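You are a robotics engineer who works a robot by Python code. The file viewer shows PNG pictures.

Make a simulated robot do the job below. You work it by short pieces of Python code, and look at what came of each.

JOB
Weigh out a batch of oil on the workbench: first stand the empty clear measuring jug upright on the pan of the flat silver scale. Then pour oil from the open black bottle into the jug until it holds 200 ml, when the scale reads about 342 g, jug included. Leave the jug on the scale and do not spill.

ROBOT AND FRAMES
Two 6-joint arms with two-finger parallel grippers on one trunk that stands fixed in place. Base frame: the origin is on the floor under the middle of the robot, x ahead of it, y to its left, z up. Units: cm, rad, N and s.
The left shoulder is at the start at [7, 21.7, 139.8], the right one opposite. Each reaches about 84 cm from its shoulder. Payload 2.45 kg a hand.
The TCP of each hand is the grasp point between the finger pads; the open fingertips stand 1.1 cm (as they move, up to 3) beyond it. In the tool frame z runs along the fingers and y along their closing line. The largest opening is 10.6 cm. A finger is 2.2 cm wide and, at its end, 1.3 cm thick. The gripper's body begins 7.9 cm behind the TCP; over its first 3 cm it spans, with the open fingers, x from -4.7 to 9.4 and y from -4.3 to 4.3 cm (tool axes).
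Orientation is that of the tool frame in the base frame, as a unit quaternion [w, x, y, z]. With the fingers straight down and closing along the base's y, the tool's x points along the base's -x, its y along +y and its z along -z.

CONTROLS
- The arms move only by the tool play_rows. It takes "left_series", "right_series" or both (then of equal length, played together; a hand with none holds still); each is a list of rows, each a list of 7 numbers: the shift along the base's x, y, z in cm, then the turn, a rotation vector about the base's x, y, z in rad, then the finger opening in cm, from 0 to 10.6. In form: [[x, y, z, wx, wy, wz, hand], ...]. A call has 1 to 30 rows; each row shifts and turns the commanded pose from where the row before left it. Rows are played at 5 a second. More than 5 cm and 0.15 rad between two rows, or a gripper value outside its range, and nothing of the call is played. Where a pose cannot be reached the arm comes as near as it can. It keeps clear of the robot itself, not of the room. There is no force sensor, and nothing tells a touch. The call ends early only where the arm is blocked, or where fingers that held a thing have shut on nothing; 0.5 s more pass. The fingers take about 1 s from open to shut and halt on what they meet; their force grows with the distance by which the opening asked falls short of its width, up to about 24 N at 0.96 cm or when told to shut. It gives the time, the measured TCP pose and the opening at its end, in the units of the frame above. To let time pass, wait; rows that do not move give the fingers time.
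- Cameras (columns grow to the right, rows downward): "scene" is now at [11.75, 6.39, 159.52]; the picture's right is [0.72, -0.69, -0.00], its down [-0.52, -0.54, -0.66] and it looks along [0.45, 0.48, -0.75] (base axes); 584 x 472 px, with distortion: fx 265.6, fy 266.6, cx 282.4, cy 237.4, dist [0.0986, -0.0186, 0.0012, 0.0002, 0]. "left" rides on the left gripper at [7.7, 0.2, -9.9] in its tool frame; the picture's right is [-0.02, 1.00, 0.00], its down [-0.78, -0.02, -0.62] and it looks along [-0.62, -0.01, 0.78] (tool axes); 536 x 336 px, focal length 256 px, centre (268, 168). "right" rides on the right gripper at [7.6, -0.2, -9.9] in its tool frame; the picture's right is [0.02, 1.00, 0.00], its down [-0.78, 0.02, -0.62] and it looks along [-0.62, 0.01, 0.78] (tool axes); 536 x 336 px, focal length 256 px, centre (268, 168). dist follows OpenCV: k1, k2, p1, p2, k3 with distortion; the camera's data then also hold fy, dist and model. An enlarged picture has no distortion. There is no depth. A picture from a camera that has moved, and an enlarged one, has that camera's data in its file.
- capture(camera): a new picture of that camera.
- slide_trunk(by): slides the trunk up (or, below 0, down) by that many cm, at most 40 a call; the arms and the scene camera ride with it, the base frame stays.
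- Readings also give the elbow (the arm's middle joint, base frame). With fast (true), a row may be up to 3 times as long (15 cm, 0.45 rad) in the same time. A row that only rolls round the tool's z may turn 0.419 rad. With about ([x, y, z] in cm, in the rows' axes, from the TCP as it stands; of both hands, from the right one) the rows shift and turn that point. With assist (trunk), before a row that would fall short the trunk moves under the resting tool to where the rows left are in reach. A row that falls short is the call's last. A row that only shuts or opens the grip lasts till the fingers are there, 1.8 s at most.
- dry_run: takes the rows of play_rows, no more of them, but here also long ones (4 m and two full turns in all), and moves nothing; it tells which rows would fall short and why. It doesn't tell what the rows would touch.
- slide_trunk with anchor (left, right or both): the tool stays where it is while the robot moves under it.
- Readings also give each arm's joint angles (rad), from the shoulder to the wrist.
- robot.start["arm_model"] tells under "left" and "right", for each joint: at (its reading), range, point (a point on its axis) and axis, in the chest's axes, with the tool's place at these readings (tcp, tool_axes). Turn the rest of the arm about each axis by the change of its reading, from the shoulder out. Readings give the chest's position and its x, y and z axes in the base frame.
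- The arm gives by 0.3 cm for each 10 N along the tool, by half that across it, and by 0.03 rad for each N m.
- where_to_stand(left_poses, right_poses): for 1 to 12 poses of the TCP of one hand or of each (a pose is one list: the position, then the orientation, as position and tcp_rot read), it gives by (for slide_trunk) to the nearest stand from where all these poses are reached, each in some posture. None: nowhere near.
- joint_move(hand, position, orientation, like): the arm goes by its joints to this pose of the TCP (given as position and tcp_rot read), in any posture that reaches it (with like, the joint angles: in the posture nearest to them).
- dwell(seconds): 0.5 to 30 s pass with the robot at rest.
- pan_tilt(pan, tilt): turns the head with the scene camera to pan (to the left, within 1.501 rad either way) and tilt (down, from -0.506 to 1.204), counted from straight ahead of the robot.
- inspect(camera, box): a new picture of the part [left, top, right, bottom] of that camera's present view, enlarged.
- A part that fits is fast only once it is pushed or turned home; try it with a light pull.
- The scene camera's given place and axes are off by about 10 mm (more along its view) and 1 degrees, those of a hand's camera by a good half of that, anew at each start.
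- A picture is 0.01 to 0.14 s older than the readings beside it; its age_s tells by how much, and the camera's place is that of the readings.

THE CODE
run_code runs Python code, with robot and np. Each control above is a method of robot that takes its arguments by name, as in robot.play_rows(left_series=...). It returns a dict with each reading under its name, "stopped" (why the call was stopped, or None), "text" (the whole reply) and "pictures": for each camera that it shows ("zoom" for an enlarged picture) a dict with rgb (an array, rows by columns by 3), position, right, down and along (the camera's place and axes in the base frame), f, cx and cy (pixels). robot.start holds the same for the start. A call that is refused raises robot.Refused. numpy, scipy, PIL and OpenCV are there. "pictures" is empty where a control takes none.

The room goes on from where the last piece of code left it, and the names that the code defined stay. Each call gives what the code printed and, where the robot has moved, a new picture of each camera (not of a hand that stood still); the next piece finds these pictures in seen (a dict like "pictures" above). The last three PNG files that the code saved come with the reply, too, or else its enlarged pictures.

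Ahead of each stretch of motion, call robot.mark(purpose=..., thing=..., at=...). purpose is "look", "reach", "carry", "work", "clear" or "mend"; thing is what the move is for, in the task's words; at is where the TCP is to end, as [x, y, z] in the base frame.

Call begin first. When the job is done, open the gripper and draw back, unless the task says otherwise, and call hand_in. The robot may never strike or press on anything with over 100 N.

Request:
begin()

```text
The code runs in /workdir/runs/start0.
clock: 0.0
left_position: [64.06, 21.62, 115.02]
left_tcp_rot: [-0.001, -0.001, 1.0, 0.0]
left_gripper_width: 10.6
left_joint angles: [0.976, 0.0, 0.0, 1.051, 0.0, -2.023, 0.0]
left_elbow: [33.41, 21.8, 125.51]
right_position: [64.2, -21.81, 115.19]
right_tcp_rot: [0.0, 0.0, 1.0, -0.001]
right_gripper_width: 10.61
right_joint angles: [0.977, 0.0, 0.0, 1.051, 0.0, -2.025, 0.0]
right_elbow: [33.27, -21.66, 125.67]
trunk travel left (down, up): [-87.0, 7.0]
chest position: [0.53, -0.01, 139.72]
chest axes: [[1.0, 0.0, -0.0043], [0.0, 1.0, 0.0], [0.0043, 0.0, 1.0]]
head pan, tilt: [0.81, 0.852]
at 0 s; pictures: scene, right, left
```

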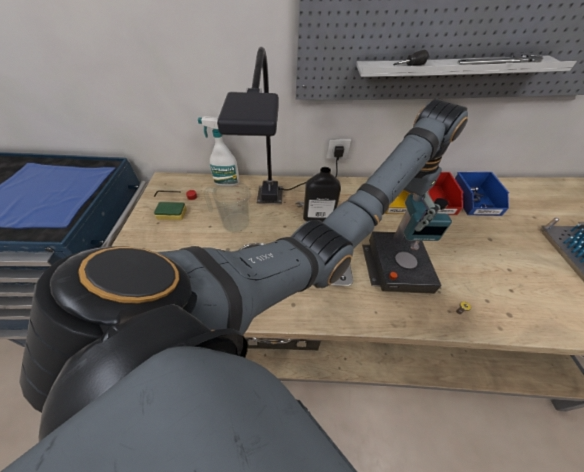

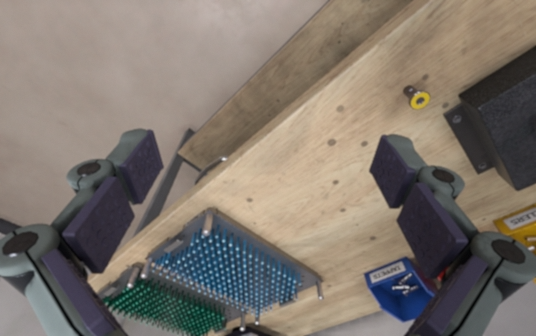

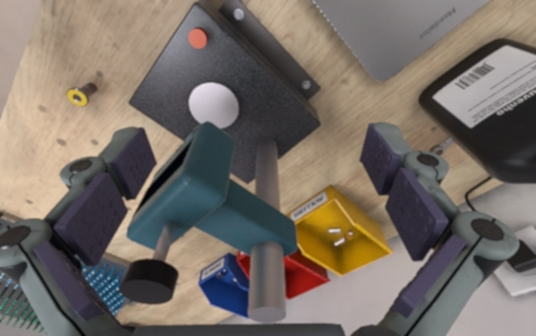

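```python
import json
print(robot.start.keys())
for k,v in robot.start.items():
    if k not in ('pictures','text'): print(k,v)
for k,p in robot.start['pictures'].items():
    print(k,{a:b for a,b in p.items() if a!='rgb'})
r=robot.inspect(camera='scene',box=[150,110,380,300])
r=robot.inspect(camera='left',box=[290,0,536,190])
```

```text
dict_keys(['stopped', 'text', 'clock', 'left_position', 'left_tcp_rot', 'left_gripper_width', 'left_joint angles', 'left_elbow', 'right_position', 'right_tcp_rot', 'right_gripper_width', 'right_joint angles', 'right_elbow', 'trunk travel left (down, up)', 'chest position', 'chest axes', 'head pan, tilt', 'pictures', 'arm_model'])
stopped None
clock 0.0
left_position [64.06, 21.62, 115.02]
left_tcp_rot [-0.001, -0.001, 1.0, 0.0]
left_gripper_width 10.6
left_joint angles [0.976, 0.0, 0.0, 1.051, 0.0, -2.023, 0.0]
left_elbow [33.41, 21.8, 125.51]
right_position [64.2, -21.81, 115.19]
right_tcp_rot [0.0, 0.0, 1.0, -0.001]
right_gripper_width 10.61
right_joint angles [0.977, 0.0, 0.0, 1.051, 0.0, -2.025, 0.0]
right_elbow [33.27, -21.66, 125.67]
trunk travel left (down, up) [-87.0, 7.0]
chest position [0.53, -0.01, 139.72]
chest axes [[1.0, 0.0, -0.0043], [0.0, 1.0, 0.0], [0.0043, 0.0, 1.0]]
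head pan, tilt [0.81, 0.852]
arm_model {'left': {'at': [0.97581, 0.0, 0.0, 1.05016, -0.00017, -2.02284, -0.00035], 'range': [[-1.15192, 2.96706], [-0.40143, 2.56563], [0.0, 0.0], [0.03491, 2.51327], [-2.86234, 2.86234], [-2.00713, 0.95993], [-3.00197, 3.00197]], 'point': [[6.41, 14.76, 0.07], [6.41, 21.66, 0.07], [13.82, 21.66, -4.9], [32.77, 21.66, -14.05], [43.33, 21.66, -12.12], [62.98, 21.66, -2.41], [63.02, 21.66, -7.91]], 'axis': [[0.0, -1.0, 0.0], [0.557, 0.0, 0.8305], [0.0, 0.0, 0.0], [0.0, -1.0, 0.0], [-0.8963, 0.0, -0.4433], [0.0001, -1.0, -0.0002], [-0.0073, -0.0002, 1.0]], 'slides': [False, False, False, False, False, False, False], 'tcp': [63.14, 21.67, -24.1], 'tool_axes': [[-1.0, 0.0004, -0.0073], [0.0004, 1.0, 0.0002], [0.0073, 0.0002, -1.0]]}, 'right': {'at': [0.97704, 0.00035, 0.0, 1.05139, 0.00087, -2.02493, -0.00035], 'range': [[-1.15192, 2.96706], [-0.40143, 2.56563], [0.0, 0.0], [0.03491, 2.51327], [-2.86234, 2.86234], [-2.00713, 0.95993], [-3.00197, 3.00197]], 'point': [[6.41, -14.77, 0.07], [6.41, -21.67, 0.07], [13.83, -21.68, -4.89], [32.79, -21.68, -14.02], [43.34, -21.69, -12.07], [62.97, -21.69, -2.3], [63.01, -21.69, -7.8]], 'axis': [[0.0, -1.0, 0.0], [-0.556, 0.0, -0.8312], [0.0, 0.0, 0.0], [-0.0003, -1.0, 0.0002], [0.8952, -0.0002, 0.4456], [0.0, -1.0, -0.0005], [0.0077, 0.0005, -1.0]], 'slides': [False, False, False, False, False, False, False], 'tcp': [63.13, -21.68, -24.0], 'tool_axes': [[-1.0, -0.0003, -0.0077], [-0.0003, 1.0, 0.0005], [0.0077, 0.0005, -1.0]]}}
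scene {'position': array([ 11.75,   6.39, 159.52]), 'right': array([ 0.7245, -0.6893, -0.0031]), 'down': array([-0.521 , -0.5448, -0.6571]), 'along': array([ 0.4512,  0.4777, -0.7538]), 'f': 265.6, 'cx': 282.4, 'cy': 237.4, 'fy': 266.6, 'dist': array([ 0.0986, -0.0186,  0.0012,  0.0002,  0.    ]), 'model': 'radial', 'age_s': 0.029}
right {'position': array([ 56.66, -21.75, 125.19]), 'right': array([-2.230e-02,  9.998e-01, -8.000e-04]), 'down': array([0.7843, 0.018 , 0.6202]), 'along': array([ 0.62  ,  0.0131, -0.7845]), 'f': 255.7, 'cx': 268.0, 'cy': 168.0, 'age_s': 0.029}
left {'position': array([ 56.5 ,  21.89, 125.  ]), 'right': array([0.0218, 0.9998, 0.    ]), 'down': array([ 0.783 , -0.0171,  0.6218]), 'along': array([ 0.6216, -0.0135, -0.7831]), 'f': 255.7, 'cx': 268.0, 'cy': 168.0, 'age_s': 0.037}
at 0 s; pictures: 002_zoom.png, 003_zoom.png
```

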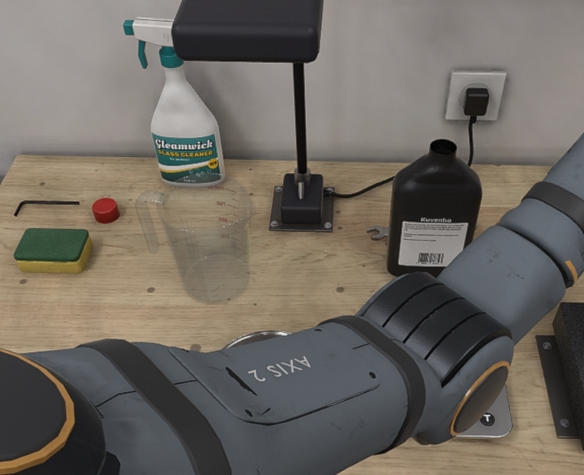

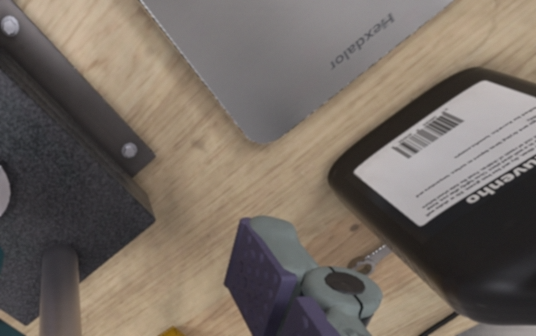

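```python
import cv2
from PIL import Image
from scipy.spatial.transform import Rotation as Rot
np.set_printoptions(precision=3,suppress=True,linewidth=150)
def ray(p,u,v):
    f=p['f']; fy=p.get('fy',f)
    if p.get('dist') is not None:
        K=np.array([[f,0,p['cx']],[0,fy,p['cy']],[0,0,1.]])
        x,y=cv2.undistortPoints(np.array([[[u,v]]],float),K,np.array(p['dist'],float))[0,0]
    else:
        x,y=(u-p['cx'])/f,(v-p['cy'])/fy
    d=np.array(p['right'])*x+np.array(p['down'])*y+np.array(p['along'])
    return np.array(p['position'],float),d/np.linalg.norm(d)
def onz(p,u,v,z):
    o,d=ray(p,u,v); return o+d*(z-o[2])/d[2]
def proj(p,X):
    X=np.atleast_2d(np.array(X,float))-np.array(p['position'])
    c=np.stack([X@np.array(p['right']),X@np.array(p['down']),X@np.array(p['along'])],1)
    f=p['f']; fy=p.get('fy',f)
    K=np.array([[f,0,p['cx']],[0,fy,p['cy']],[0,0,1.]])
    d=np.array(p['dist'],float) if p.get('dist') is not None else np.zeros(5)
    return cv2.projectPoints(c,np.zeros(3),np.zeros(3),K,d)[0][:,0]
def tri(*obs):
    A=np.zeros((3,3));b=np.zeros(3);R=[]
    for p,u,v in obs:
        o,d=ray(p,u,v);M=np.eye(3)-np.outer(d,d);A+=M;b+=M@o;R.append((o,M))
    X=np.linalg.solve(A,b)
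    return X,[round(float(np.linalg.norm(M@(X-o))),2) for o,M in R]
def zoom(cam,box,name=None,s=2):
    p=robot.inspect(camera=cam,box=box)['pictures']['zoom']
    if name: save(p,name,s)
    return p
def save(p,name,s=2):
    im=Image.fromarray(np.asarray(p['rgb']).astype(np.uint8)); im=im.resize((int(im.width*s),int(im.height*s)),Image.LANCZOS); im.save(name)
S0=robot.start['pictures']['scene'];L0=robot.start['pictures']['left'];R0=robot.start['pictures']['right']
print('red btn',tri((S0,393.5,274.5),(L0,197.5,38)))
print('yellow',tri((S0,465.5,306),(L0,76.5,97),(R0,420,100)))
print('disc',tri((S0,406,259.5),(L0,213.5,105)))
save(S0,'s0.png',2)
Z1=zoom('scene',[190,165,270,240],'z1.png')
Z2=zoom('scene',[285,155,365,230],'z2.png')
print({a:b for a,b in Z1.items() if a!='rgb'},Z1['rgb'].shape)
```

```text
red btn (array([61.826, 15.052, 97.342]), [0.25, 0.25])
yellow (array([69.144, -2.012, 94.271]), [0.59, 0.43, 0.48])
disc (array([68.92 , 15.456, 97.224]), [0.21, 0.21])
{'position': array([ 11.75,   6.39, 159.52]), 'right': array([ 0.725, -0.689, -0.003]), 'down': array([-0.521, -0.545, -0.657]), 'along': array([ 0.451,  0.478, -0.754]), 'f': 1697.2, 'cx': 623.1, 'cy': 458.2, 'age_s': 0.029} (475, 584, 3)
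at 0 s; pictures: s0.png, z1.png, z2.png
```

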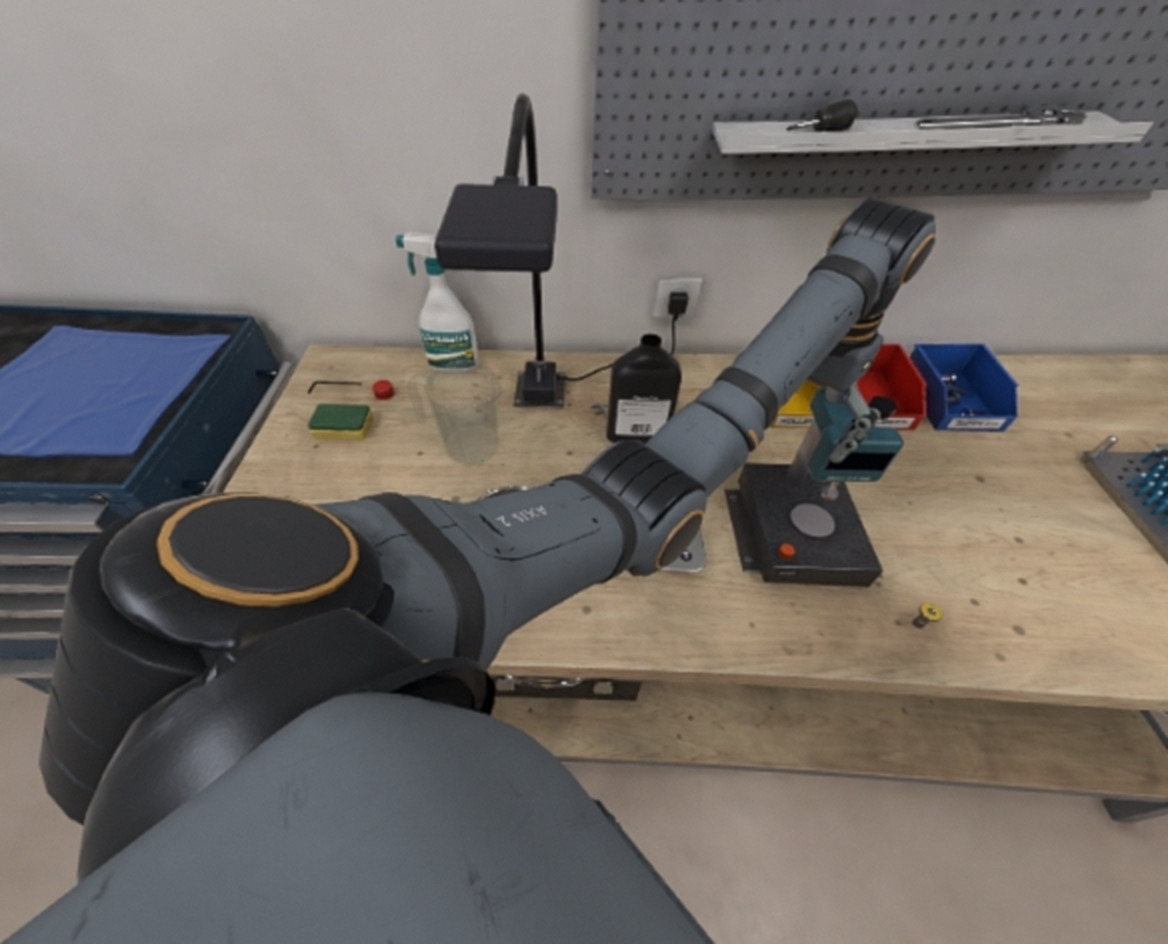

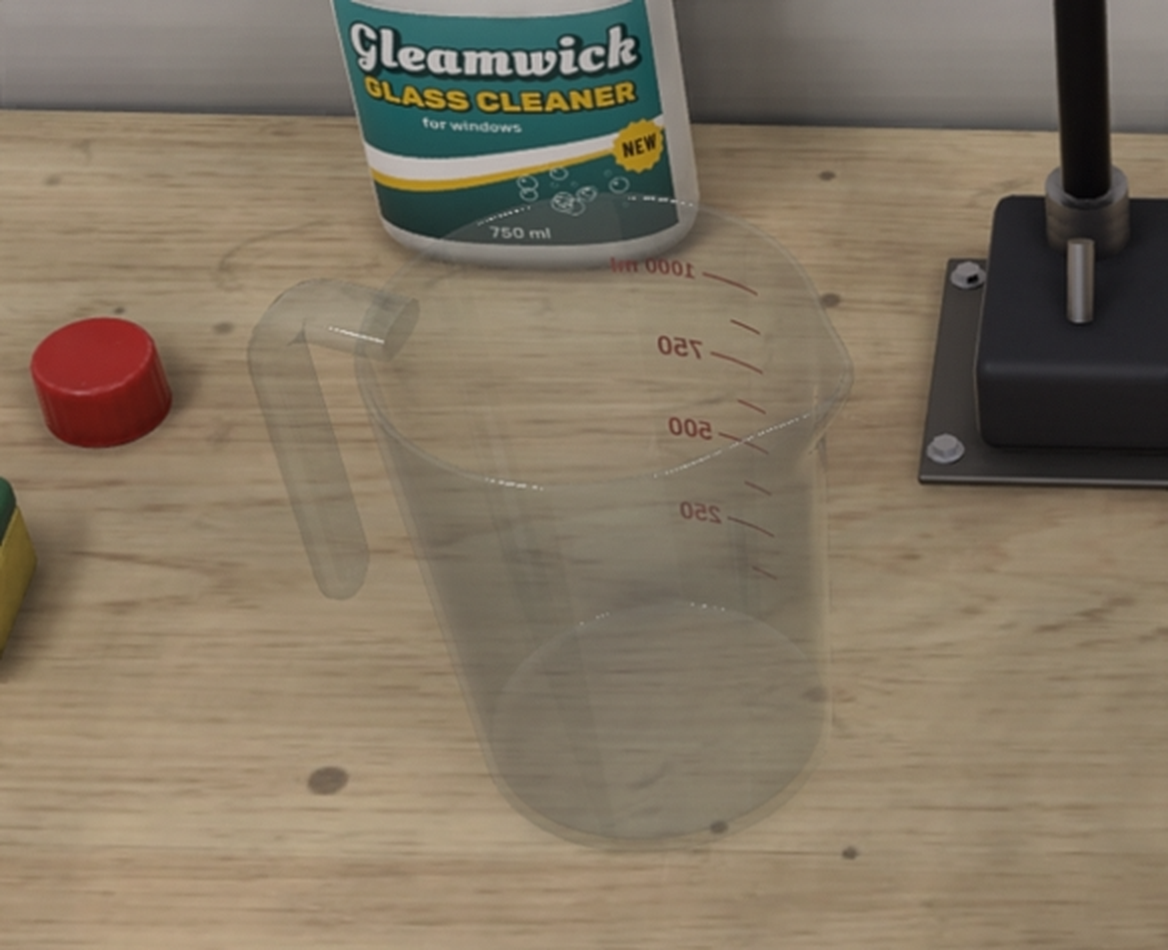

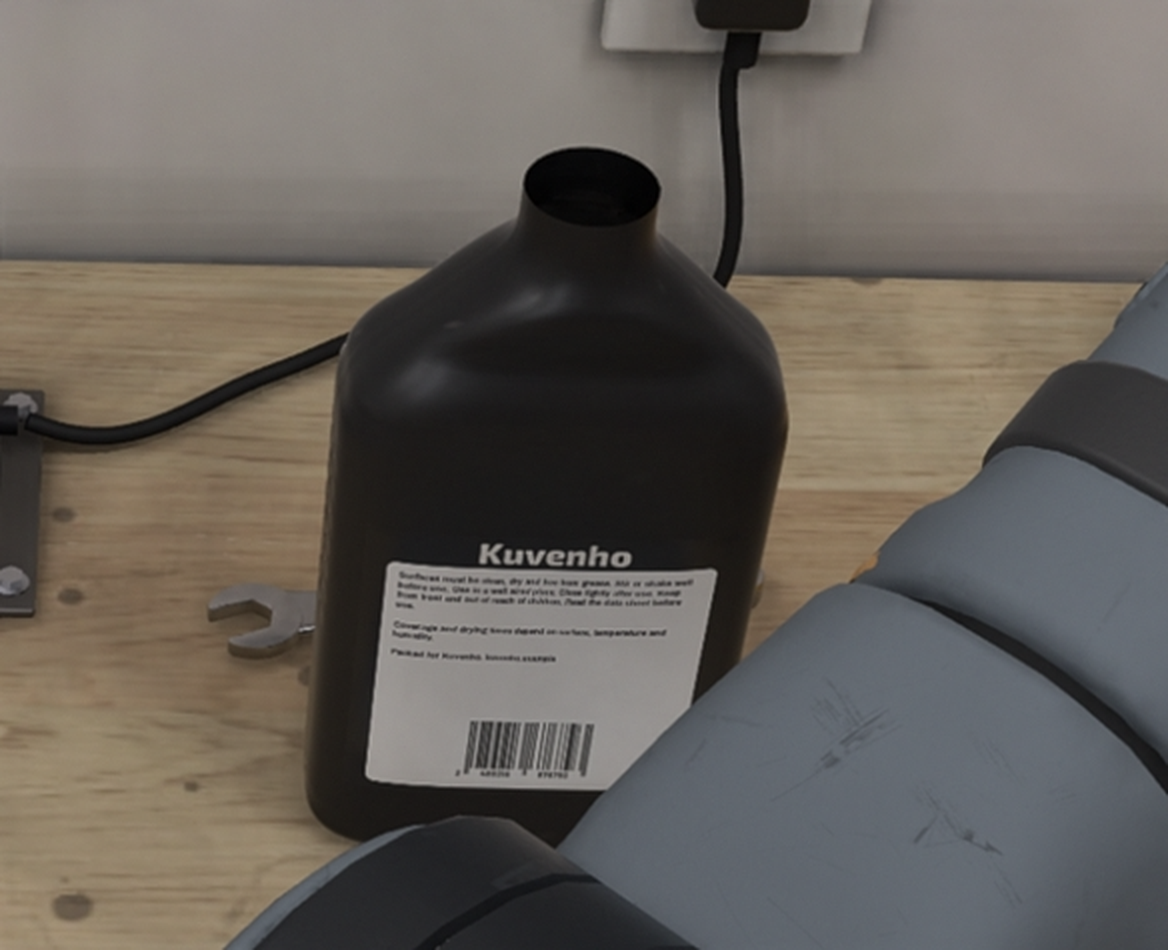

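```python
ZA=zoom('scene',[350,220,530,365],'za.png')
ZL=zoom('left',[0,0,268,168],'zl.png')
ZR=zoom('right',[268,0,536,168],'zr.png')
```

```text
at 0 s; pictures: za.png, zl.png, zr.png
```

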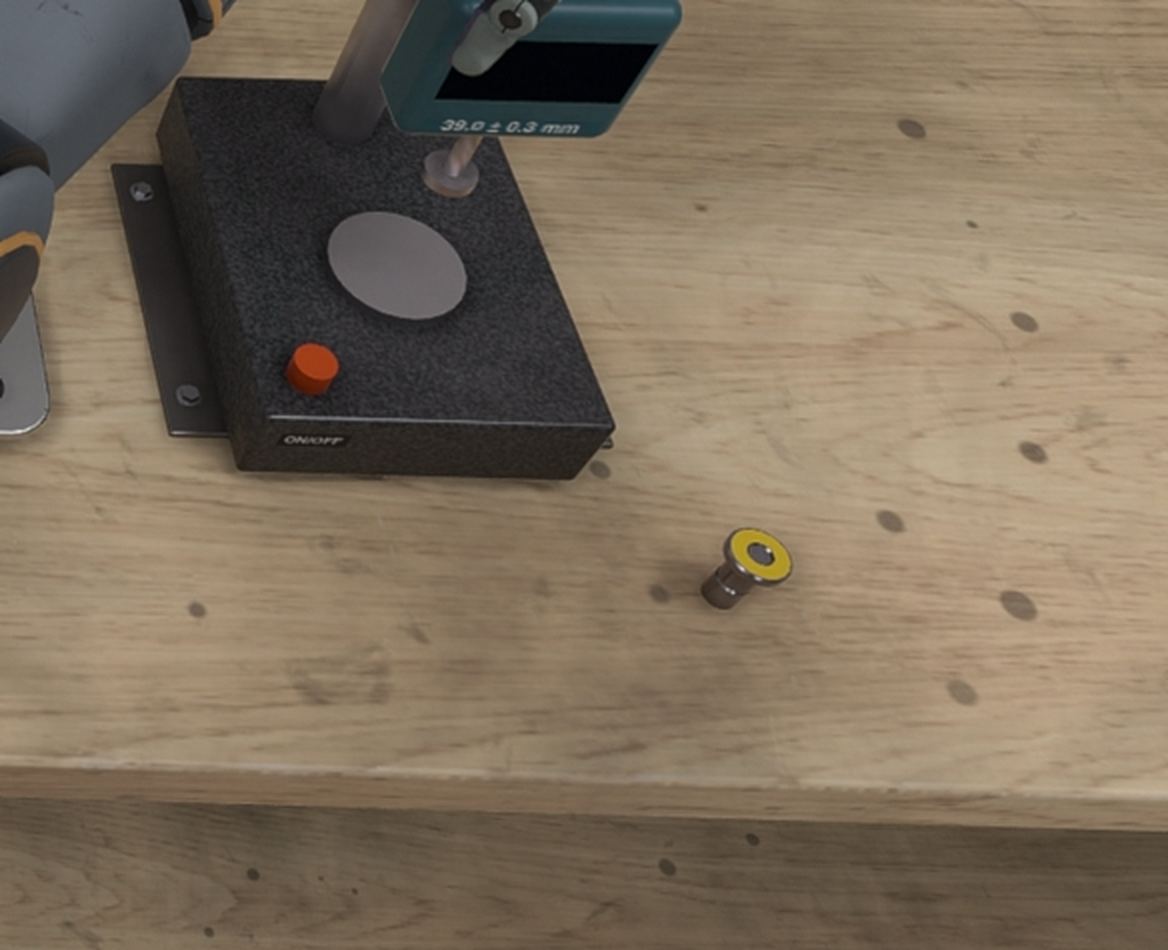

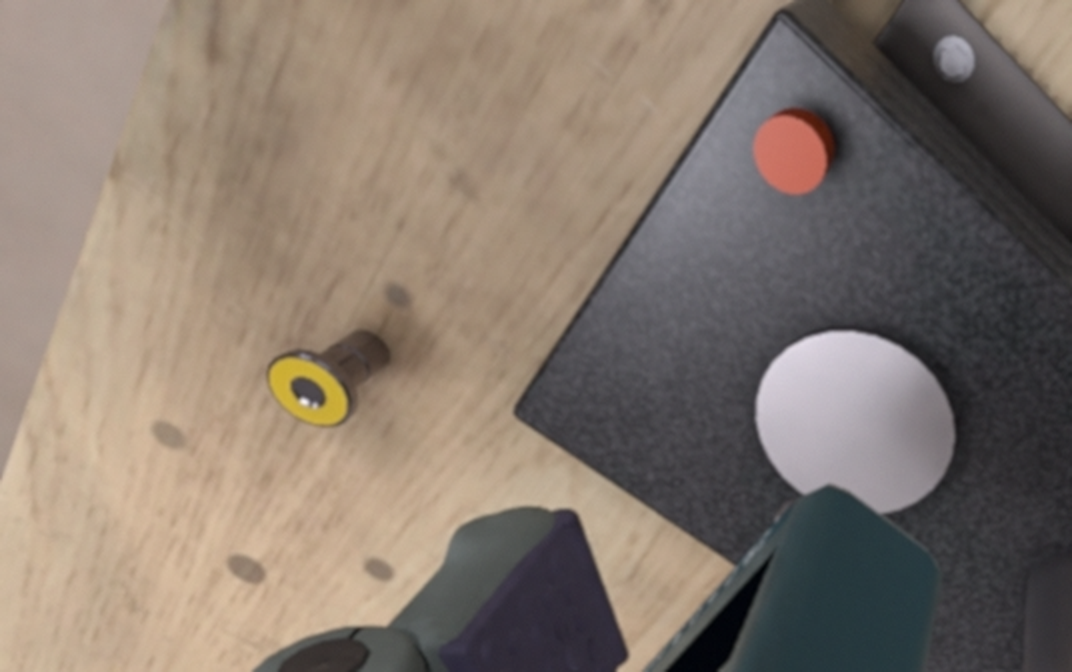

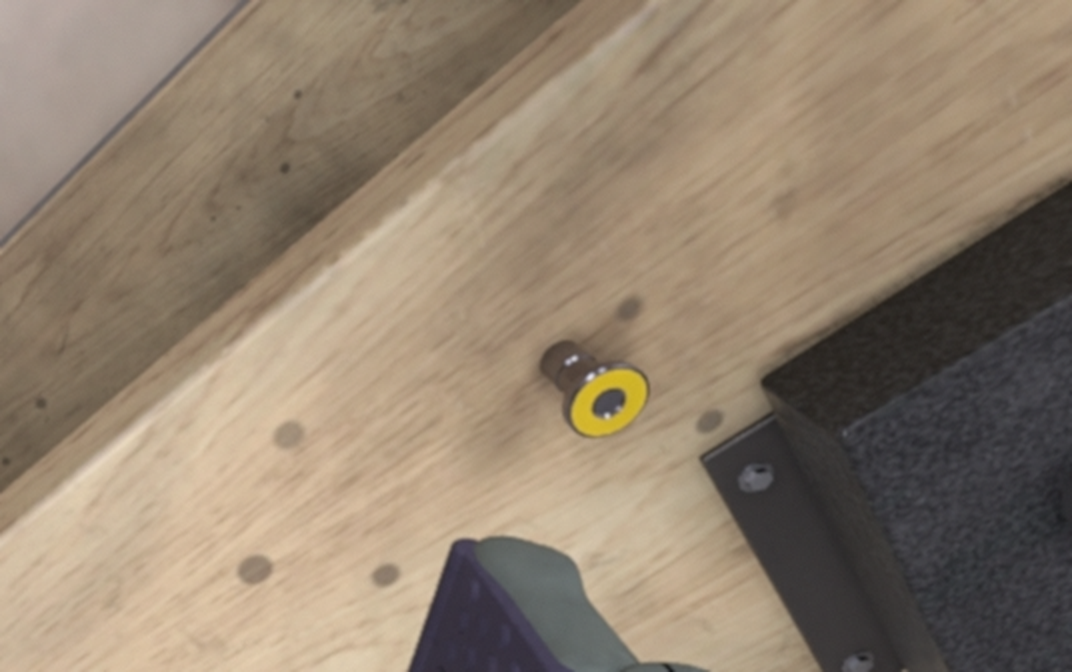

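```python
def h(p,u,v,s=2): return (p,(u+.5)/s-.5,(v+.5)/s-.5)
kn=[((659,594),(397,295),(629,308)),((961,692),(168,435),(288,435)),((1018,605),(246,569),(255,570)),((890,521),(378,569),(385,575)),((760,553),(308,392),(609,403))]
for a,b,c in kn:
    print(tri(h(ZA,*a),h(ZL,*b),h(ZR,*c)), tri(h(ZL,*b),h(ZR,*c)), onz(*h(ZA,*a),90.5))
zb=90.5
print('bench front edge',onz(*h(ZA,10,765),zb),onz(*h(ZA,1160,793),zb))
print('bench back',onz(*h(S0,310,346),zb),onz(*h(S0,1160,358),zb))
print('jug bottom',[onz(*h(Z1,*a),zb) for a in [(485,740),(832,710),(660,848),(670,603)]])
for z in (104,105,106,107,108):
    print(z,'jug rim',[onz(*h(Z1,*a),z)[:2] for a in [(355,355),(852,375),(570,488),(620,196)]])
print('bottle',[onz(*h(Z2,*a),zb) for a in [(310,810),(360,840),(560,845)]])
print('bottle L',[onz(L0,*a,zb) for a in [(418,98),(430,85),(495,40),(510,38)]])
print('label corner',tri(h(Z2,366,778),(L0,432,96.5)),tri(h(Z2,388,562),(L0,471,128)))
print('scale L',[onz(L0,*a,zb+2) for a in [(313,0),(373,79),(385,81),(488,0)]])
print('scale S',[onz(*h(ZA,*a),zb+2) for a in [(33,300),(48,405),(15,435)]])
```

```text
(array([67.463, -0.298, 90.682]), [0.56, 0.44, 0.43]) (array([67.499, -0.639, 90.917]), [0.28, 0.28]) [67.298  0.204 90.5  ]
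(array([ 72.23 , -10.682,  90.641]), [0.75, 0.47, 0.55]) (array([ 72.271, -11.082,  90.911]), [0.29, 0.29]) [71.89  -9.992 90.5  ]
(array([ 77.927, -10.897,  90.661]), [0.76, 0.44, 0.58]) (array([ 77.979, -11.275,  90.937]), [0.3, 0.3]) [ 77.509 -10.215  90.5  ]
(array([78.08 , -5.71 , 90.626]), [0.72, 0.44, 0.55]) (array([78.116, -6.085, 90.901]), [0.3, 0.3]) [77.68  -5.071 90.5  ]
(array([69.227, -1.972, 94.324]), [0.6, 0.44, 0.47]) (array([69.27 , -2.335, 94.563]), [0.28, 0.28]) [72.182 -1.888 90.5  ]
bench front edge [42.112 14.353 90.5  ] [ 73.164 -16.759  90.5  ]
bench back [ 38.92  113.965  90.5  ] [156.197  -7.088  90.5  ]
jug bottom [array([42.069, 69.833, 90.5  ]), array([49.913, 63.969, 90.5  ]), array([43.143, 63.095, 90.5  ]), array([49.254, 70.694, 90.5  ])]
104 jug rim [array([41.666, 70.938]), array([50.285, 61.592]), array([42.618, 63.053]), array([50.48, 71.59])]
105 jug rim [array([41.127, 69.775]), array([49.591, 60.598]), array([42.062, 62.033]), array([49.782, 70.416])]
106 jug rim [array([40.588, 68.613]), array([48.897, 59.604]), array([41.506, 61.012]), array([49.085, 69.241])]
107 jug rim [array([40.049, 67.45 ]), array([48.203, 58.61 ]), array([40.95 , 59.992]), array([48.387, 68.067])]
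108 jug rim [array([39.511, 66.287]), array([47.509, 57.615]), array([40.394, 58.971]), array([47.689, 66.893])]
bottle [array([64.701, 51.298, 90.5  ]), array([64.853, 49.49 , 90.5  ]), array([68.797, 45.44 , 90.5  ])]
bottle L [array([71.701, 42.796, 90.5  ]), array([69.854, 43.799, 90.5  ]), array([64.35 , 49.715, 90.5  ]), array([64.163, 51.437, 90.5  ])]
label corner (array([80.204, 59.884, 72.175]), [2.57, 2.57]) (array([85.204, 65.567, 77.309]), [1.0, 1.0])
scale L [array([59.527, 26.627, 92.5  ]), array([68.141, 34.994, 92.5  ]), array([68.432, 36.587, 92.5  ]), array([59.934, 45.289, 92.5  ])]
scale S [array([59.157, 26.551, 92.5  ]), array([55.123, 22.707, 92.5  ]), array([52.878, 22.777, 92.5  ])]
at 0 s; pictures: none, as the robot has not moved
```

```python
ZB=zoom('left',[400,20,536,190],'zb.png')
ZC=zoom('scene',[215,220,295,280],'zc.png')
ZD=zoom('scene',[180,35,320,215],'zd.png')
print('label corner',tri(h(Z2,366,779),(L0,505,44.5)),tri(h(Z2,717,570),(L0,471,128)))
def uv(X): X=np.asarray(X,float); return np.array([(X[0]-X[1])/2**.5,(X[0]+X[1])/2**.5,X[2]])
def xy(u,v,z): return np.array([(u+v)/2**.5,(v-u)/2**.5,z])
```

```text
label corner (array([64.236, 48.895, 93.517]), [0.18, 0.18]) (array([ 70.515,  43.138, 101.119]), [0.01, 0.01])
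at 0 s; pictures: zb.png, zc.png, zd.png
```

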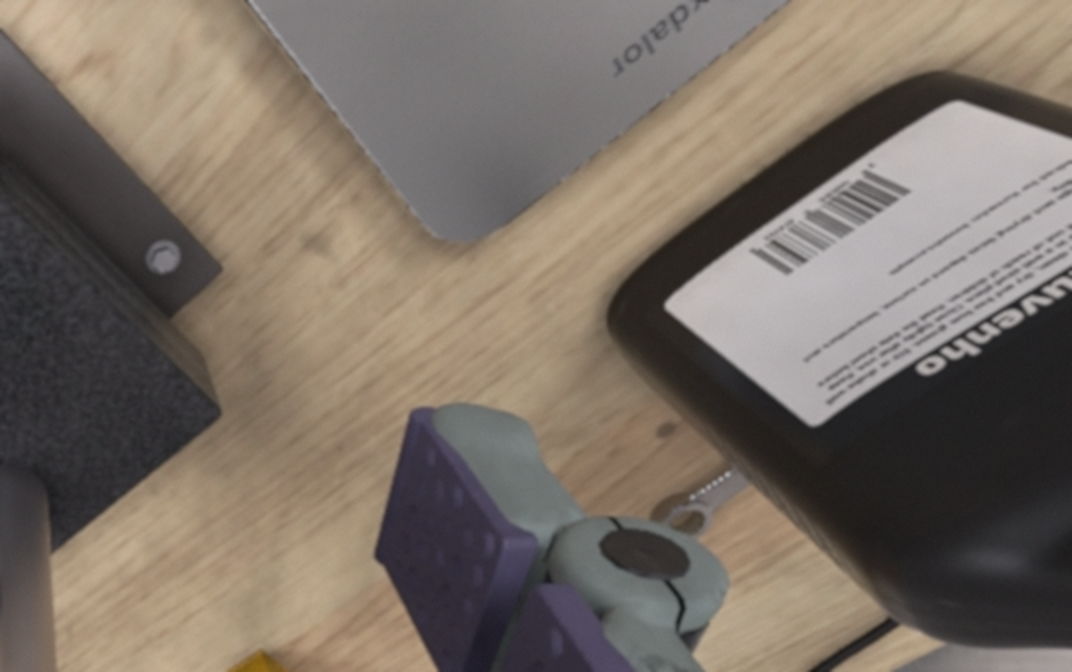

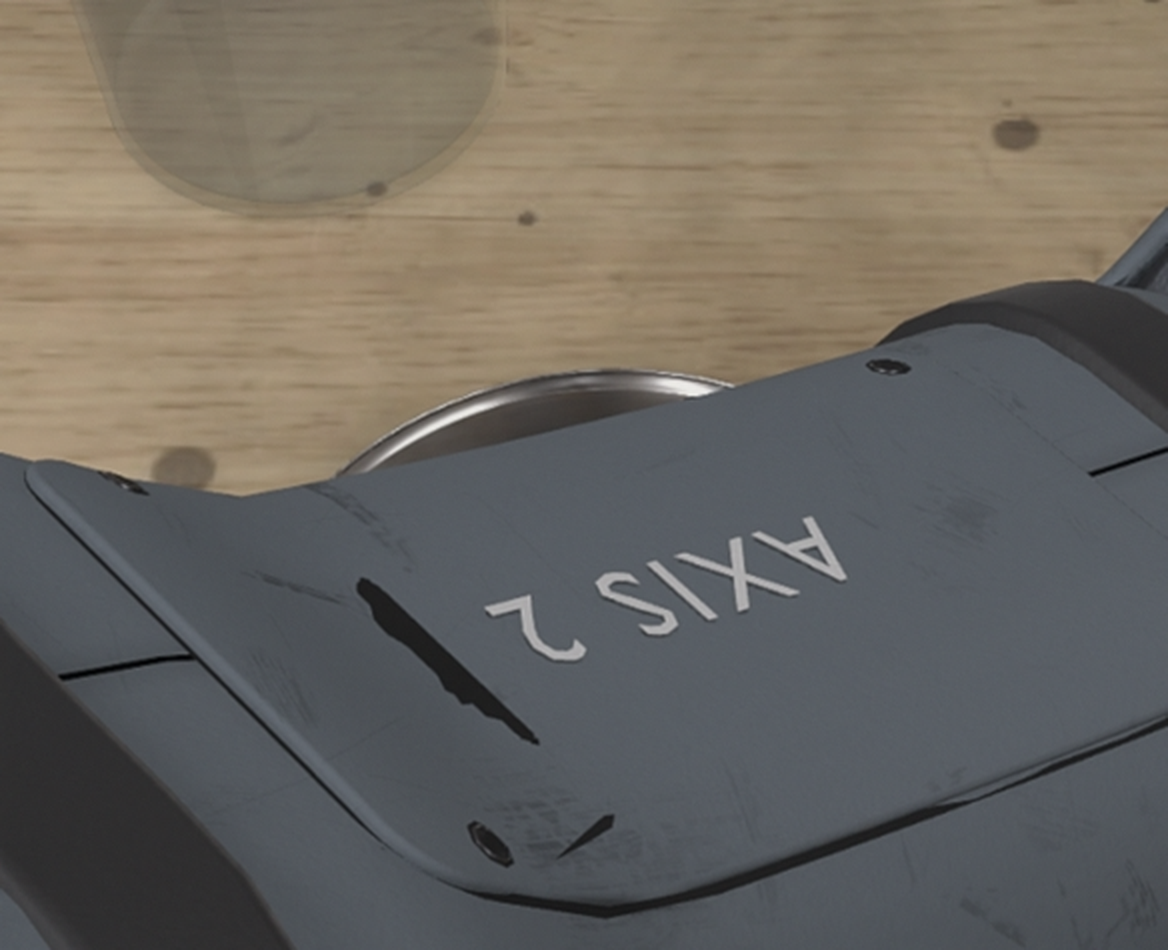

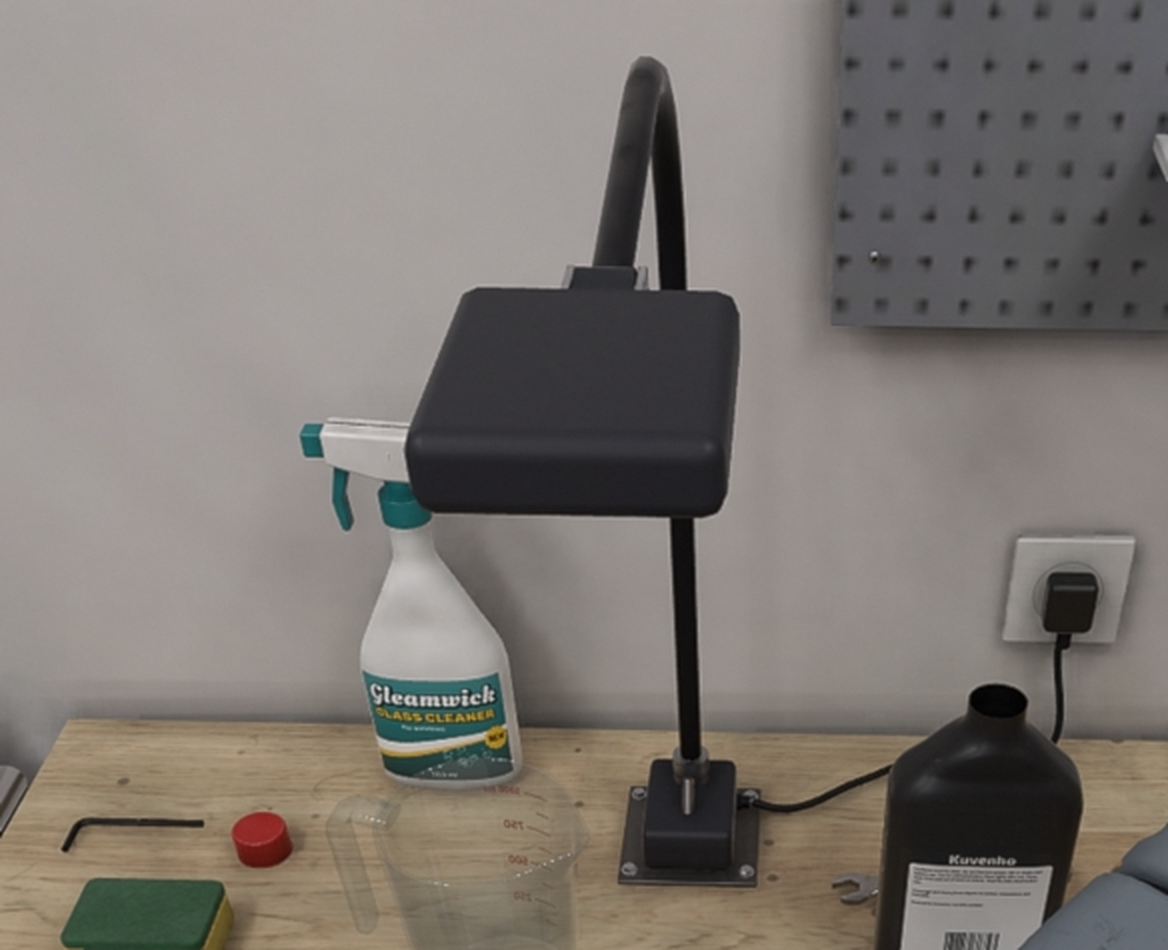

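```python
zb=90.7
from scipy.optimize import least_squares
print('lamp plate',[uv(onz(*h(ZD,*a),zb)) for a in [(619,883),(757,886),(759,788),(630,786)]])
def onv(p,u_,v_,V):
    o,d=ray(p,u_,v_); o=uv(o); d=uv(d); return o+d*(V-o[1])/d[1]
for V in (55,60,65,70,75,80):
    print(V,'head',[onv(*h(ZD,*a),V) for a in [(407,440),(729,445),(570,515),(605,270)]])
for z in (91,95,100,105):
    print(z,'steel',[uv(onz(*h(ZC,*a),z)) for a in [(336,473),(450,398),(600,368),(735,386)]])
# jug fit
rimpx=[(355,355),(372,410),(430,463),(515,486),(600,487),(690,468),(440,243),(500,213),(570,198),(660,200),(740,222),(790,263)]
botpx=[(485,760),(520,810),(580,840),(650,848),(720,833),(790,792),(828,735)]
def circ(P):
    P=np.array(P)[:,:2]; A=np.c_[2*P,np.ones(len(P))]; s=np.linalg.lstsq(A,(P**2).sum(1),rcond=None)[0]; r=np.sqrt(s[2]+s[0]**2+s[1]**2); return s[:2],round(r,2),np.round(np.linalg.norm(P-s[:2],axis=1)-r,2).std()
print('bottom',circ([onz(*h(Z1,*a),zb) for a in botpx]))
for z in (104,105,106): print(z,circ([onz(*h(Z1,*a),z) for a in rimpx]),'spout',onz(*h(Z1,852,378),z),'handle root',onz(*h(Z1,398,327),z-1.5),'elbow',onz(*h(Z1,290,320),z-1.5))
for V in (82,83,84): print(V,'neck',onv(*h(Z2,592,186),V),onv(*h(Z2,523,186),V),onv(*h(Z2,661,190),V),'sides',onv(*h(Z2,335,400),V),onv(*h(Z2,788,420),V))
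AM=robot.start['arm_model']['left']
idx=[0,1,3,4,5,6]
Q0=np.array(AM['at'])[idx];PT=np.array(AM['point'])[idx];AX=np.array(AM['axis'])[idx];RG=np.array(AM['range'])[idx]
CH=np.array(robot.start['chest axes']).T
def fk(q,H=139.72,full=False):
    R=np.eye(3);t=np.zeros(3);pts=[]
    for i in range(6):
        pts.append(R@PT[i]+t)
        Ri=Rot.from_rotvec(AX[i]/np.linalg.norm(AX[i])*(q[i]-Q0[i])).as_matrix()
        t=t+R@(PT[i]-Ri@PT[i]);R=R@Ri
    c=np.array([0.53,0,H])
    p=CH@(R@np.array(AM['tcp'])+t)+c;Rt=CH@R@np.array(AM['tool_axes']).T
    if full: return p,Rt,[CH@x+c for x in pts]
    return p,Rt
def ik(p,R,H,q0):
    def f(q):
        a,b=fk(q,H); return np.r_[a-p,20*Rot.from_matrix(b@R.T).as_rotvec()]
    s=least_squares(f,np.clip(q0,RG[:,0]+1e-3,RG[:,1]-1e-3),bounds=(RG[:,0],RG[:,1]))
    return s.x,float(np.linalg.norm(s.fun))
def ori(az,pitch,roll=0):
    a,b=np.radians([az,pitch])
    z=np.array([np.cos(b)*np.cos(a),np.cos(b)*np.sin(a),-np.sin(b)]);y=np.array([-np.sin(a),np.cos(a),0]);x=np.cross(y,z)
    return np.stack([x,y,z],1)@Rot.from_rotvec([0,0,np.radians(roll)]).as_matrix()
def q2R(q): return Rot.from_quat([q[1],q[2],q[3],q[0]]).as_matrix()
def R2q(R): q=Rot.from_matrix(R).as_quat(); return [q[3],q[0],q[1],q[2]]
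print(fk(Q0), ori(0,90))
```

```text
lamp plate [array([-8.229, 90.084, 90.7  ]), array([ 1.392, 89.978, 90.7  ]), array([  1.252, 100.838,  90.7  ]), array([ -8.36 , 100.875,  90.7  ])]
55 head [array([ -7.708,  55.   , 139.099]), array([  1.745,  55.   , 139.034]), array([ -3.143,  55.   , 136.81 ]), array([ -1.495,  55.   , 143.812])]
60 head [array([ -9.071,  60.   , 136.678]), array([  1.503,  60.   , 136.605]), array([ -3.965,  60.   , 134.117]), array([ -2.122,  60.   , 141.95 ])]
65 head [array([-10.434,  65.   , 134.257]), array([  1.26 ,  65.   , 134.177]), array([ -4.787,  65.   , 131.425]), array([ -2.748,  65.   , 140.088])]
70 head [array([-11.797,  70.   , 131.836]), array([  1.018,  70.   , 131.748]), array([ -5.609,  70.   , 128.732]), array([ -3.375,  70.   , 138.226])]
75 head [array([-13.16 ,  75.   , 129.415]), array([  0.775,  75.   , 129.319]), array([ -6.431,  75.   , 126.04 ]), array([ -4.002,  75.   , 136.363])]
80 head [array([-14.523,  80.   , 126.994]), array([  0.533,  80.   , 126.89 ]), array([ -7.253,  80.   , 123.347]), array([ -4.628,  80.   , 134.501])]
91 steel [array([-12.291,  66.835,  91.   ]), array([-9.983, 69.067, 91.   ]), array([-6.643, 70.034, 91.   ]), array([-3.51 , 69.567, 91.   ])]
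95 steel [array([-11.352,  63.682,  95.   ]), array([-9.179, 65.784, 95.   ]), array([-6.034, 66.695, 95.   ]), array([-3.084, 66.255, 95.   ])]
100 steel [array([-10.178,  59.741, 100.   ]), array([ -8.174,  61.68 , 100.   ]), array([ -5.273,  62.52 , 100.   ]), array([ -2.551,  62.115, 100.   ])]
105 steel [array([ -9.005,  55.8  , 105.   ]), array([ -7.169,  57.576, 105.   ]), array([ -4.511,  58.346, 105.   ]), array([ -2.018,  57.974, 105.   ])]
bottom (array([46.006, 66.938]), np.float64(4.92), np.float64(0.015518257844571736))
104 (array([46.362, 67.45 ]), np.float64(5.83), np.float64(0.06041522986797286)) spout [ 50.211  61.502 104.   ] handle root [ 43.936  72.862 102.5  ] elbow [ 42.043  75.076 102.5  ]
105 (array([45.738, 66.35 ]), np.float64(5.73), np.float64(0.05865980073459355)) spout [ 49.518  60.509 105.   ] handle root [ 43.371  71.696 103.5  ] elbow [ 41.512  73.871 103.5  ]
106 (array([45.115, 65.251]), np.float64(5.62), np.float64(0.05744562646538029)) spout [ 48.825  59.517 106.   ] handle root [ 42.807  70.53  104.5  ] elbow [ 40.981  72.667 104.5  ]
82 neck [ 15.019  82.    111.66 ] [ 13.378  82.    111.637] [ 16.674  82.    111.571] sides [  9.289  82.    105.176] [ 20.799  82.    104.731]
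83 neck [ 15.182  83.    110.968] [ 13.517  83.    110.945] [ 16.86   83.    110.878] sides [  9.368  83.    104.391] [ 21.045  83.    103.939]
84 neck [ 15.344  84.    110.276] [ 13.655  84.    110.252] [ 17.046  84.    110.184] sides [  9.448  84.    103.605] [ 21.291  84.    103.147]
(array([ 63.566,  21.67 , 115.348]), array([[-1.   ,  0.   ,  0.003],
       [ 0.   ,  1.   ,  0.   ],
       [-0.003,  0.   , -1.   ]])) [[-1.  0.  0.]
 [ 0.  1.  0.]
 [-0.  0. -1.]]
at 0 s; pictures: none, as the robot has not moved
```

```python
from scipy.interpolate import CubicSpline, PchipInterpolator
ST=dict(robot.start)
def upd(r):
    for k,v in r.items():
        if k!='pictures': ST[k]=v
    return r
def cur(): return np.array(ST['left_position'],float),q2R(ST['left_tcp_rot'])
def curq(): return np.array(ST['left_joint angles'])[idx]
def curH(): return ST['chest position'][2]
def ease(n,a=0.3):
    t=(np.arange(n*20)+.5)/(n*20); w=np.minimum(1,np.minimum(t/a,(1-t)/a)); w=np.sin(w*np.pi/2); s=np.cumsum(w)/w.sum(); return s[19::20]
def path(wps,n,start=None,a=0.3,pchip=False):
    # wps: list of (pos,R,grip); start (pos,R,grip)
    W=[start]+wps
    P=np.array([w[0] for w in W],float);R0_=W[0][1]
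    V=np.array([Rot.from_matrix(w[1]@R0_.T).as_rotvec() for w in W]);G=np.array([w[2] for w in W],float)
    d=np.maximum(np.hypot(np.linalg.norm(np.diff(P,axis=0),axis=1),25*np.linalg.norm(np.diff(V,axis=0),axis=1)),1e-3);s=np.r_[0,np.cumsum(d)]/d.sum()
    I=(lambda x,y:PchipInterpolator(x,y)) if pchip else (lambda x,y:CubicSpline(x,y,bc_type='natural'))
    t=np.clip(ease(n,a),0,1)
    return [(p,Rot.from_rotvec(v).as_matrix()@R0_,float(g)) for p,v,g in zip(I(s,P)(t),I(s,V)(t),np.interp(t,s,G))]
def torows(ps,start):
    rows=[];p0,R_=start[0],start[1]
    for p,R,g in ps:
        rows.append([*map(float,p-p0),*map(float,Rot.from_matrix(R@R_.T).as_rotvec()),float(np.clip(g,0,10.6))]);p0,R_=p,R
    return rows
def check(ps,H=None,q=None,every=2):
    q=curq() if q is None else q;H=curH() if H is None else H
    for i,(p,R,g) in enumerate(ps):
        q,e=ik(p-np.array([.3,0,-.3]),R,H,q);_,_,pts=fk(q,H,True)
        if i%every==0 or i==len(ps)-1 or e>0.2: print(i,'tcp',uv(p).round(1),'wr',uv(pts[4]).round(1),'el',uv(pts[2]).round(1),'cam',uv(p+R@[10,0,-9]).round(1),'q',q.round(2),'e %.2f g %.1f'%(e,g))
    return q
def mx(rows): r=np.array(rows);return np.linalg.norm(r[:,:3],axis=1).max().round(2),np.linalg.norm(r[:,3:6],axis=1).max().round(3)
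st=(*cur(),10.6)
ps=path([(xy(12,55,115.5),ori(10,60),9),(xy(-8,56.5,116),ori(22,48),6.5),(xy(-25,62,114),ori(31,44),4)],20,st)
check(ps);rows=torows(ps,st);print(mx(rows))
print(robot.dry_run(left_series=rows)['text'])
```

```text
0 tcp [ 29.6  60.4 115. ] wr [ 29.4  60.2 136.8] el [  8.1  38.8 125.3] cam [ 22.5  53.2 123.9] q [ 0.97  0.    1.06  0.   -2.01  0.  ] e 0.48 g 10.6
1 tcp [ 28.5  59.9 115. ] wr [ 27.8  59.1 136.4] el [  7.   38.1 123.2] cam [ 21.3  52.4 123.5] q [ 0.89  0.01  1.2   0.01 -2.01  0.01] e 1.08 g 10.5
2 tcp [ 26.7  59.2 115.1] wr [ 24.8  57.1 136. ] el [  4.9  36.9 120.2] cam [ 19.3  51.2 122.9] q [ 0.76  0.03  1.41  0.02 -2.01  0.02] e 1.57 g 10.3
3 tcp [ 24.4  58.3 115.1] wr [ 21.   54.6 135.6] el [  2.1  35.6 117.4] cam [ 16.7  49.7 122. ] q [ 0.62  0.07  1.64  0.06 -2.01  0.05] e 1.62 g 10.1
4 tcp [ 21.6  57.2 115.2] wr [ 16.9  52.1 135.4] el [ -1.5  34.8 115.2] cam [ 13.8  48.  121. ] q [ 0.49  0.14  1.84  0.13 -2.01  0.11] e 1.19 g 9.8
5 tcp [ 18.5  56.3 115.2] wr [ 13.2  49.8 135.5] el [ -5.7  34.7 114. ] cam [ 10.7  46.5 120. ] q [ 0.38  0.23  2.02  0.22 -2.01  0.19] e 0.34 g 9.5
6 tcp [ 15.3  55.5 115.4] wr [  9.4  47.7 135.1] el [-11.8  35.3 114. ] cam [  7.5  45.2 119. ] q [ 0.25  0.4   2.17  0.35 -1.94  0.34] e 0.00 g 9.3
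8 tcp [  8.3  54.7 115.7] wr [  2.6  44.4 134.1] el [-29.4  43.3 139.2] cam [  1.1  43.5 117.7] q [-0.21  1.57  2.4   0.87 -1.2   1.21] e 0.70 g 8.5
9 tcp [  4.5  54.8 115.9] wr [  2.5  42.9 133.7] el [-29.4  43.3 139.1] cam [ -2.3  43.2 117.2] q [-0.24  1.57  2.45  0.78 -1.31  1.31] e 3.28 g 8.0
10 tcp [  0.7  55.  116. ] wr [  2.3  41.6 132.8] el [-29.4  43.3 139. ] cam [ -5.6  43.2 116.8] q [-0.28  1.57  2.48  0.69 -1.43  1.4 ] e 5.72 g 7.6
11 tcp [ -3.2  55.5 116.1] wr [  2.   40.7 131.6] el [-29.5  43.2 138.8] cam [ -9.   43.4 116.5] q [-0.34  1.57  2.5   0.59 -1.53  1.49] e 8.05 g 7.1
12 tcp [ -7.1  56.3 116. ] wr [  1.5  40.2 129.7] el [-29.5  43.2 138.6] cam [-12.4  44.  116.1] q [-0.42  1.57  2.5   0.49 -1.61  1.57] e 10.26 g 6.6
13 tcp [-10.9  57.2 115.8] wr [  0.6  40.1 127.2] el [-29.6  43.1 138.3] cam [-15.8  44.7 115.6] q [-0.52  1.57  2.47  0.37 -1.67  1.65] e 12.35 g 6.1
14 tcp [-14.6  58.3 115.5] wr [ -0.7  40.3 123.9] el [-29.8  42.9 138. ] cam [-19.   45.6 115. ] q [-0.64  1.57  2.43  0.23 -1.7   1.75] e 14.25 g 5.5
15 tcp [-18.   59.5 115. ] wr [ -3.   40.6 119.9] el [-30.   42.7 137.7] cam [-22.   46.6 114.4] q [-0.79  1.57  2.35  0.07 -1.69  1.88] e 15.82 g 5.0
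16 tcp [-20.9  60.5 114.6] wr [ -6.6  40.4 115.3] el [-30.3  42.5 137.3] cam [-24.6  47.6 113.9] q [-0.96  1.57  2.26 -0.13 -1.67  2.05] e 16.94 g 4.6
17 tcp [-23.1  61.3 114.3] wr [-11.8  39.9 110.8] el [-30.6  42.1 137.1] cam [-26.6  48.3 113.4] q [-1.15  1.57  2.14 -0.37 -1.62  2.27] e 17.57 g 4.3
18 tcp [-24.5  61.8 114.1] wr [-13.2  41.  109.8] el [-31.3  41.4 136.6] cam [-27.8  48.8 113.2] q [-1.15  1.54  2.08 -0.4  -1.58  2.29] e 17.86 g 4.1
19 tcp [-25.  62. 114.] wr [-13.7  41.4 109.4] el [-31.5  41.2 136.5] cam [-28.2  49.  113.1] q [-1.15  1.52  2.06 -0.42 -1.56  2.29] e 17.95 g 4.0
(np.float64(3.94), np.float64(0.095))
left hand would fall short: row 2, 3, 4, 5, 6, 7, 8, 9, 10, 11, 12, 13, 14, 15, 16 (row 2: joint 5 at its end (1 is at the shoulder); short by 1.4 cm and 0.035 rad; the last pose is in reach with the trunk moved by -50.0 cm; with assist the robot looks for a place from which the rows are in reach)
at 0 s; pictures: scene
```

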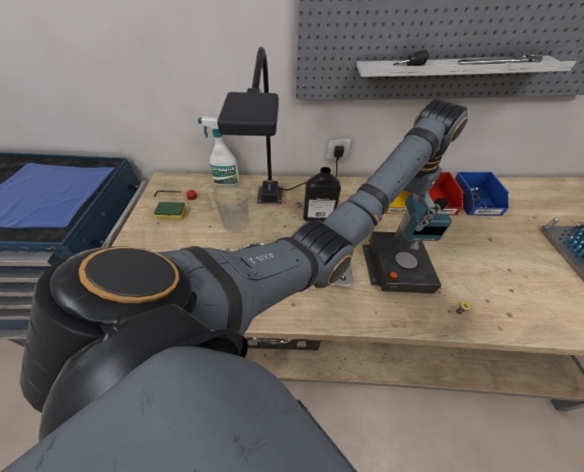

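```python
OFF=np.array([.3,0,-.3])
rng=np.random.default_rng(0)
def sols(p,R,H,n=14):
    out=[]
    for k in range(n):
        q0=rng.uniform(RG[:,0],RG[:,1]) if k>3 else np.array([0.8,0.7,0.8,[0,1.2,-1.2,2.4][k],-0.6,0])
        q,e=ik(np.array(p)-OFF,R,H,q0)
        if e<0.05 and not any(np.abs(q-o).max()<0.05 for o in out): out.append(q)
    return out
def show(name,p,R,H,n=8):
    S=sols(p,R,H,n)
    if not S: print(name,H,'none')
    for q in S:
        if q[1]>1.57: continue
        _,_,pts=fk(q,H,True);print(name,H,q.round(2),'wr',uv(pts[4]).round(1),'el',uv(pts[2]).round(1))
for q4 in np.arange(0.2,2.5,0.2):
    _,_,pts=fk(np.array([0,1.57,q4,0,0,0]),139.72,True);print(round(q4,1),'dist',np.linalg.norm(pts[4]-pts[1]).round(1),'ymax',(pts[4]-pts[1])[1].round(1))
for H in (139.7,130,122):
    for pit in (25,35,45): show('jug %d'%pit,[40.5,74,99.3],ori(32,pit),H)
for H in (139.7,130,122):
    for az in (32,15):
        c=np.array([56.6,36.1,101.5])+9*np.array([np.cos(np.radians(az+90)),np.sin(np.radians(az+90)),0]); show('place %d'%az,c,ori(az,35),H)
for H in (130,122,115):
    for az in (-30,-38): show('bottle %d'%az,[68,49.3,99],ori(az,28),H)
```

```text
0.2 dist 62.3 ymax 61.9
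0.4 dist 61.9 ymax 60.6
0.6 dist 61.0 ymax 58.0
0.8 dist 59.4 ymax 54.3
1.0 dist 57.3 ymax 49.7
1.2 dist 54.5 ymax 44.2
1.4 dist 51.3 ymax 38.2
1.6 dist 47.5 ymax 31.8
1.8 dist 43.2 ymax 25.3
2.0 dist 38.5 ymax 19.0
2.2 dist 33.5 ymax 13.2
2.4 dist 28.1 ymax 8.0
jug 25 139.7 [-0.64  1.23  1.19  1.78  0.28 -0.21] wr [-28.3  61.6 108.8] el [-32.8  37.5 129.9]
jug 25 139.7 [-0.64  1.23  1.19 -1.36 -0.28  2.93] wr [-28.3  61.6 108.8] el [-32.8  37.5 129.9]
jug 35 139.7 [-0.75  1.39  1.22  2.13  0.16 -0.35] wr [-27.9  63.4 112. ] el [-32.2  39.9 133.8]
jug 35 139.7 [-0.75  1.39  1.22 -1.01 -0.16  2.79] wr [-27.9  63.4 112. ] el [-32.2  39.9 133.8]
jug 45 139.7 [-0.79  1.5   1.2   1.28 -0.05  0.61] wr [-27.3  65.8 114.9] el [-31.   41.6 136.2]
jug 45 139.7 [-0.79  1.5   1.2  -1.86  0.05 -2.53] wr [-27.3  65.8 114.9] el [-31.   41.6 136.2]
jug 25 130 none
jug 35 130 none
jug 45 130 none
jug 25 122 none
jug 35 122 none
jug 45 122 none
place 32 139.7 [-0.22  0.6   1.9  -0.16 -0.96  0.97] wr [  1.5  50.  114.2] el [-24.2  30.4 115.2]
place 15 139.7 [-0.24  0.81  1.79  0.2  -0.65  0.73] wr [ -2.4  54.4 114.2] el [-27.   34.  119.1]
place 32 130 [-0.21  0.93  2.11  0.08 -1.18  1.11] wr [  1.5  50.  114.2] el [-27.8  36.6 112.1]
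place 15 130 [-0.36  1.34  2.    0.31 -0.73  1.2 ] wr [ -2.4  54.4 114.2] el [-30.6  41.  122.6]
place 32 122 [-0.21  1.45  2.22  0.4  -1.21  1.43] wr [  1.5  50.  114.2] el [-29.8  42.6 117.9]
place 15 122 none
bottle -30 130 [ 0.78  0.68  0.54  1.55 -1.1  -1.44] wr [ -5.5  77.8 109.5] el [-10.8  46.4 115.7]
bottle -38 130 none
bottle -30 122 [ 0.72  0.77  0.83  1.51 -1.15 -1.17] wr [ -5.5  77.8 109.5] el [-13.4  46.4 107.9]
bottle -38 122 [ 0.97  0.72  0.48  1.44 -1.33 -1.43] wr [ -6.   80.4 109.5] el [-10.1  48.4 111.9]
bottle -30 115 [ 0.79  0.81  0.93  1.46 -1.23 -1.02] wr [ -5.5  77.8 109.5] el [-13.9  47.2 102.7]
bottle -38 115 [ 0.99  0.76  0.66  1.42 -1.39 -1.24] wr [ -6.   80.4 109.5] el [-11.1  48.6 105.7]
at 0 s; pictures: none, as the robot has not moved
```

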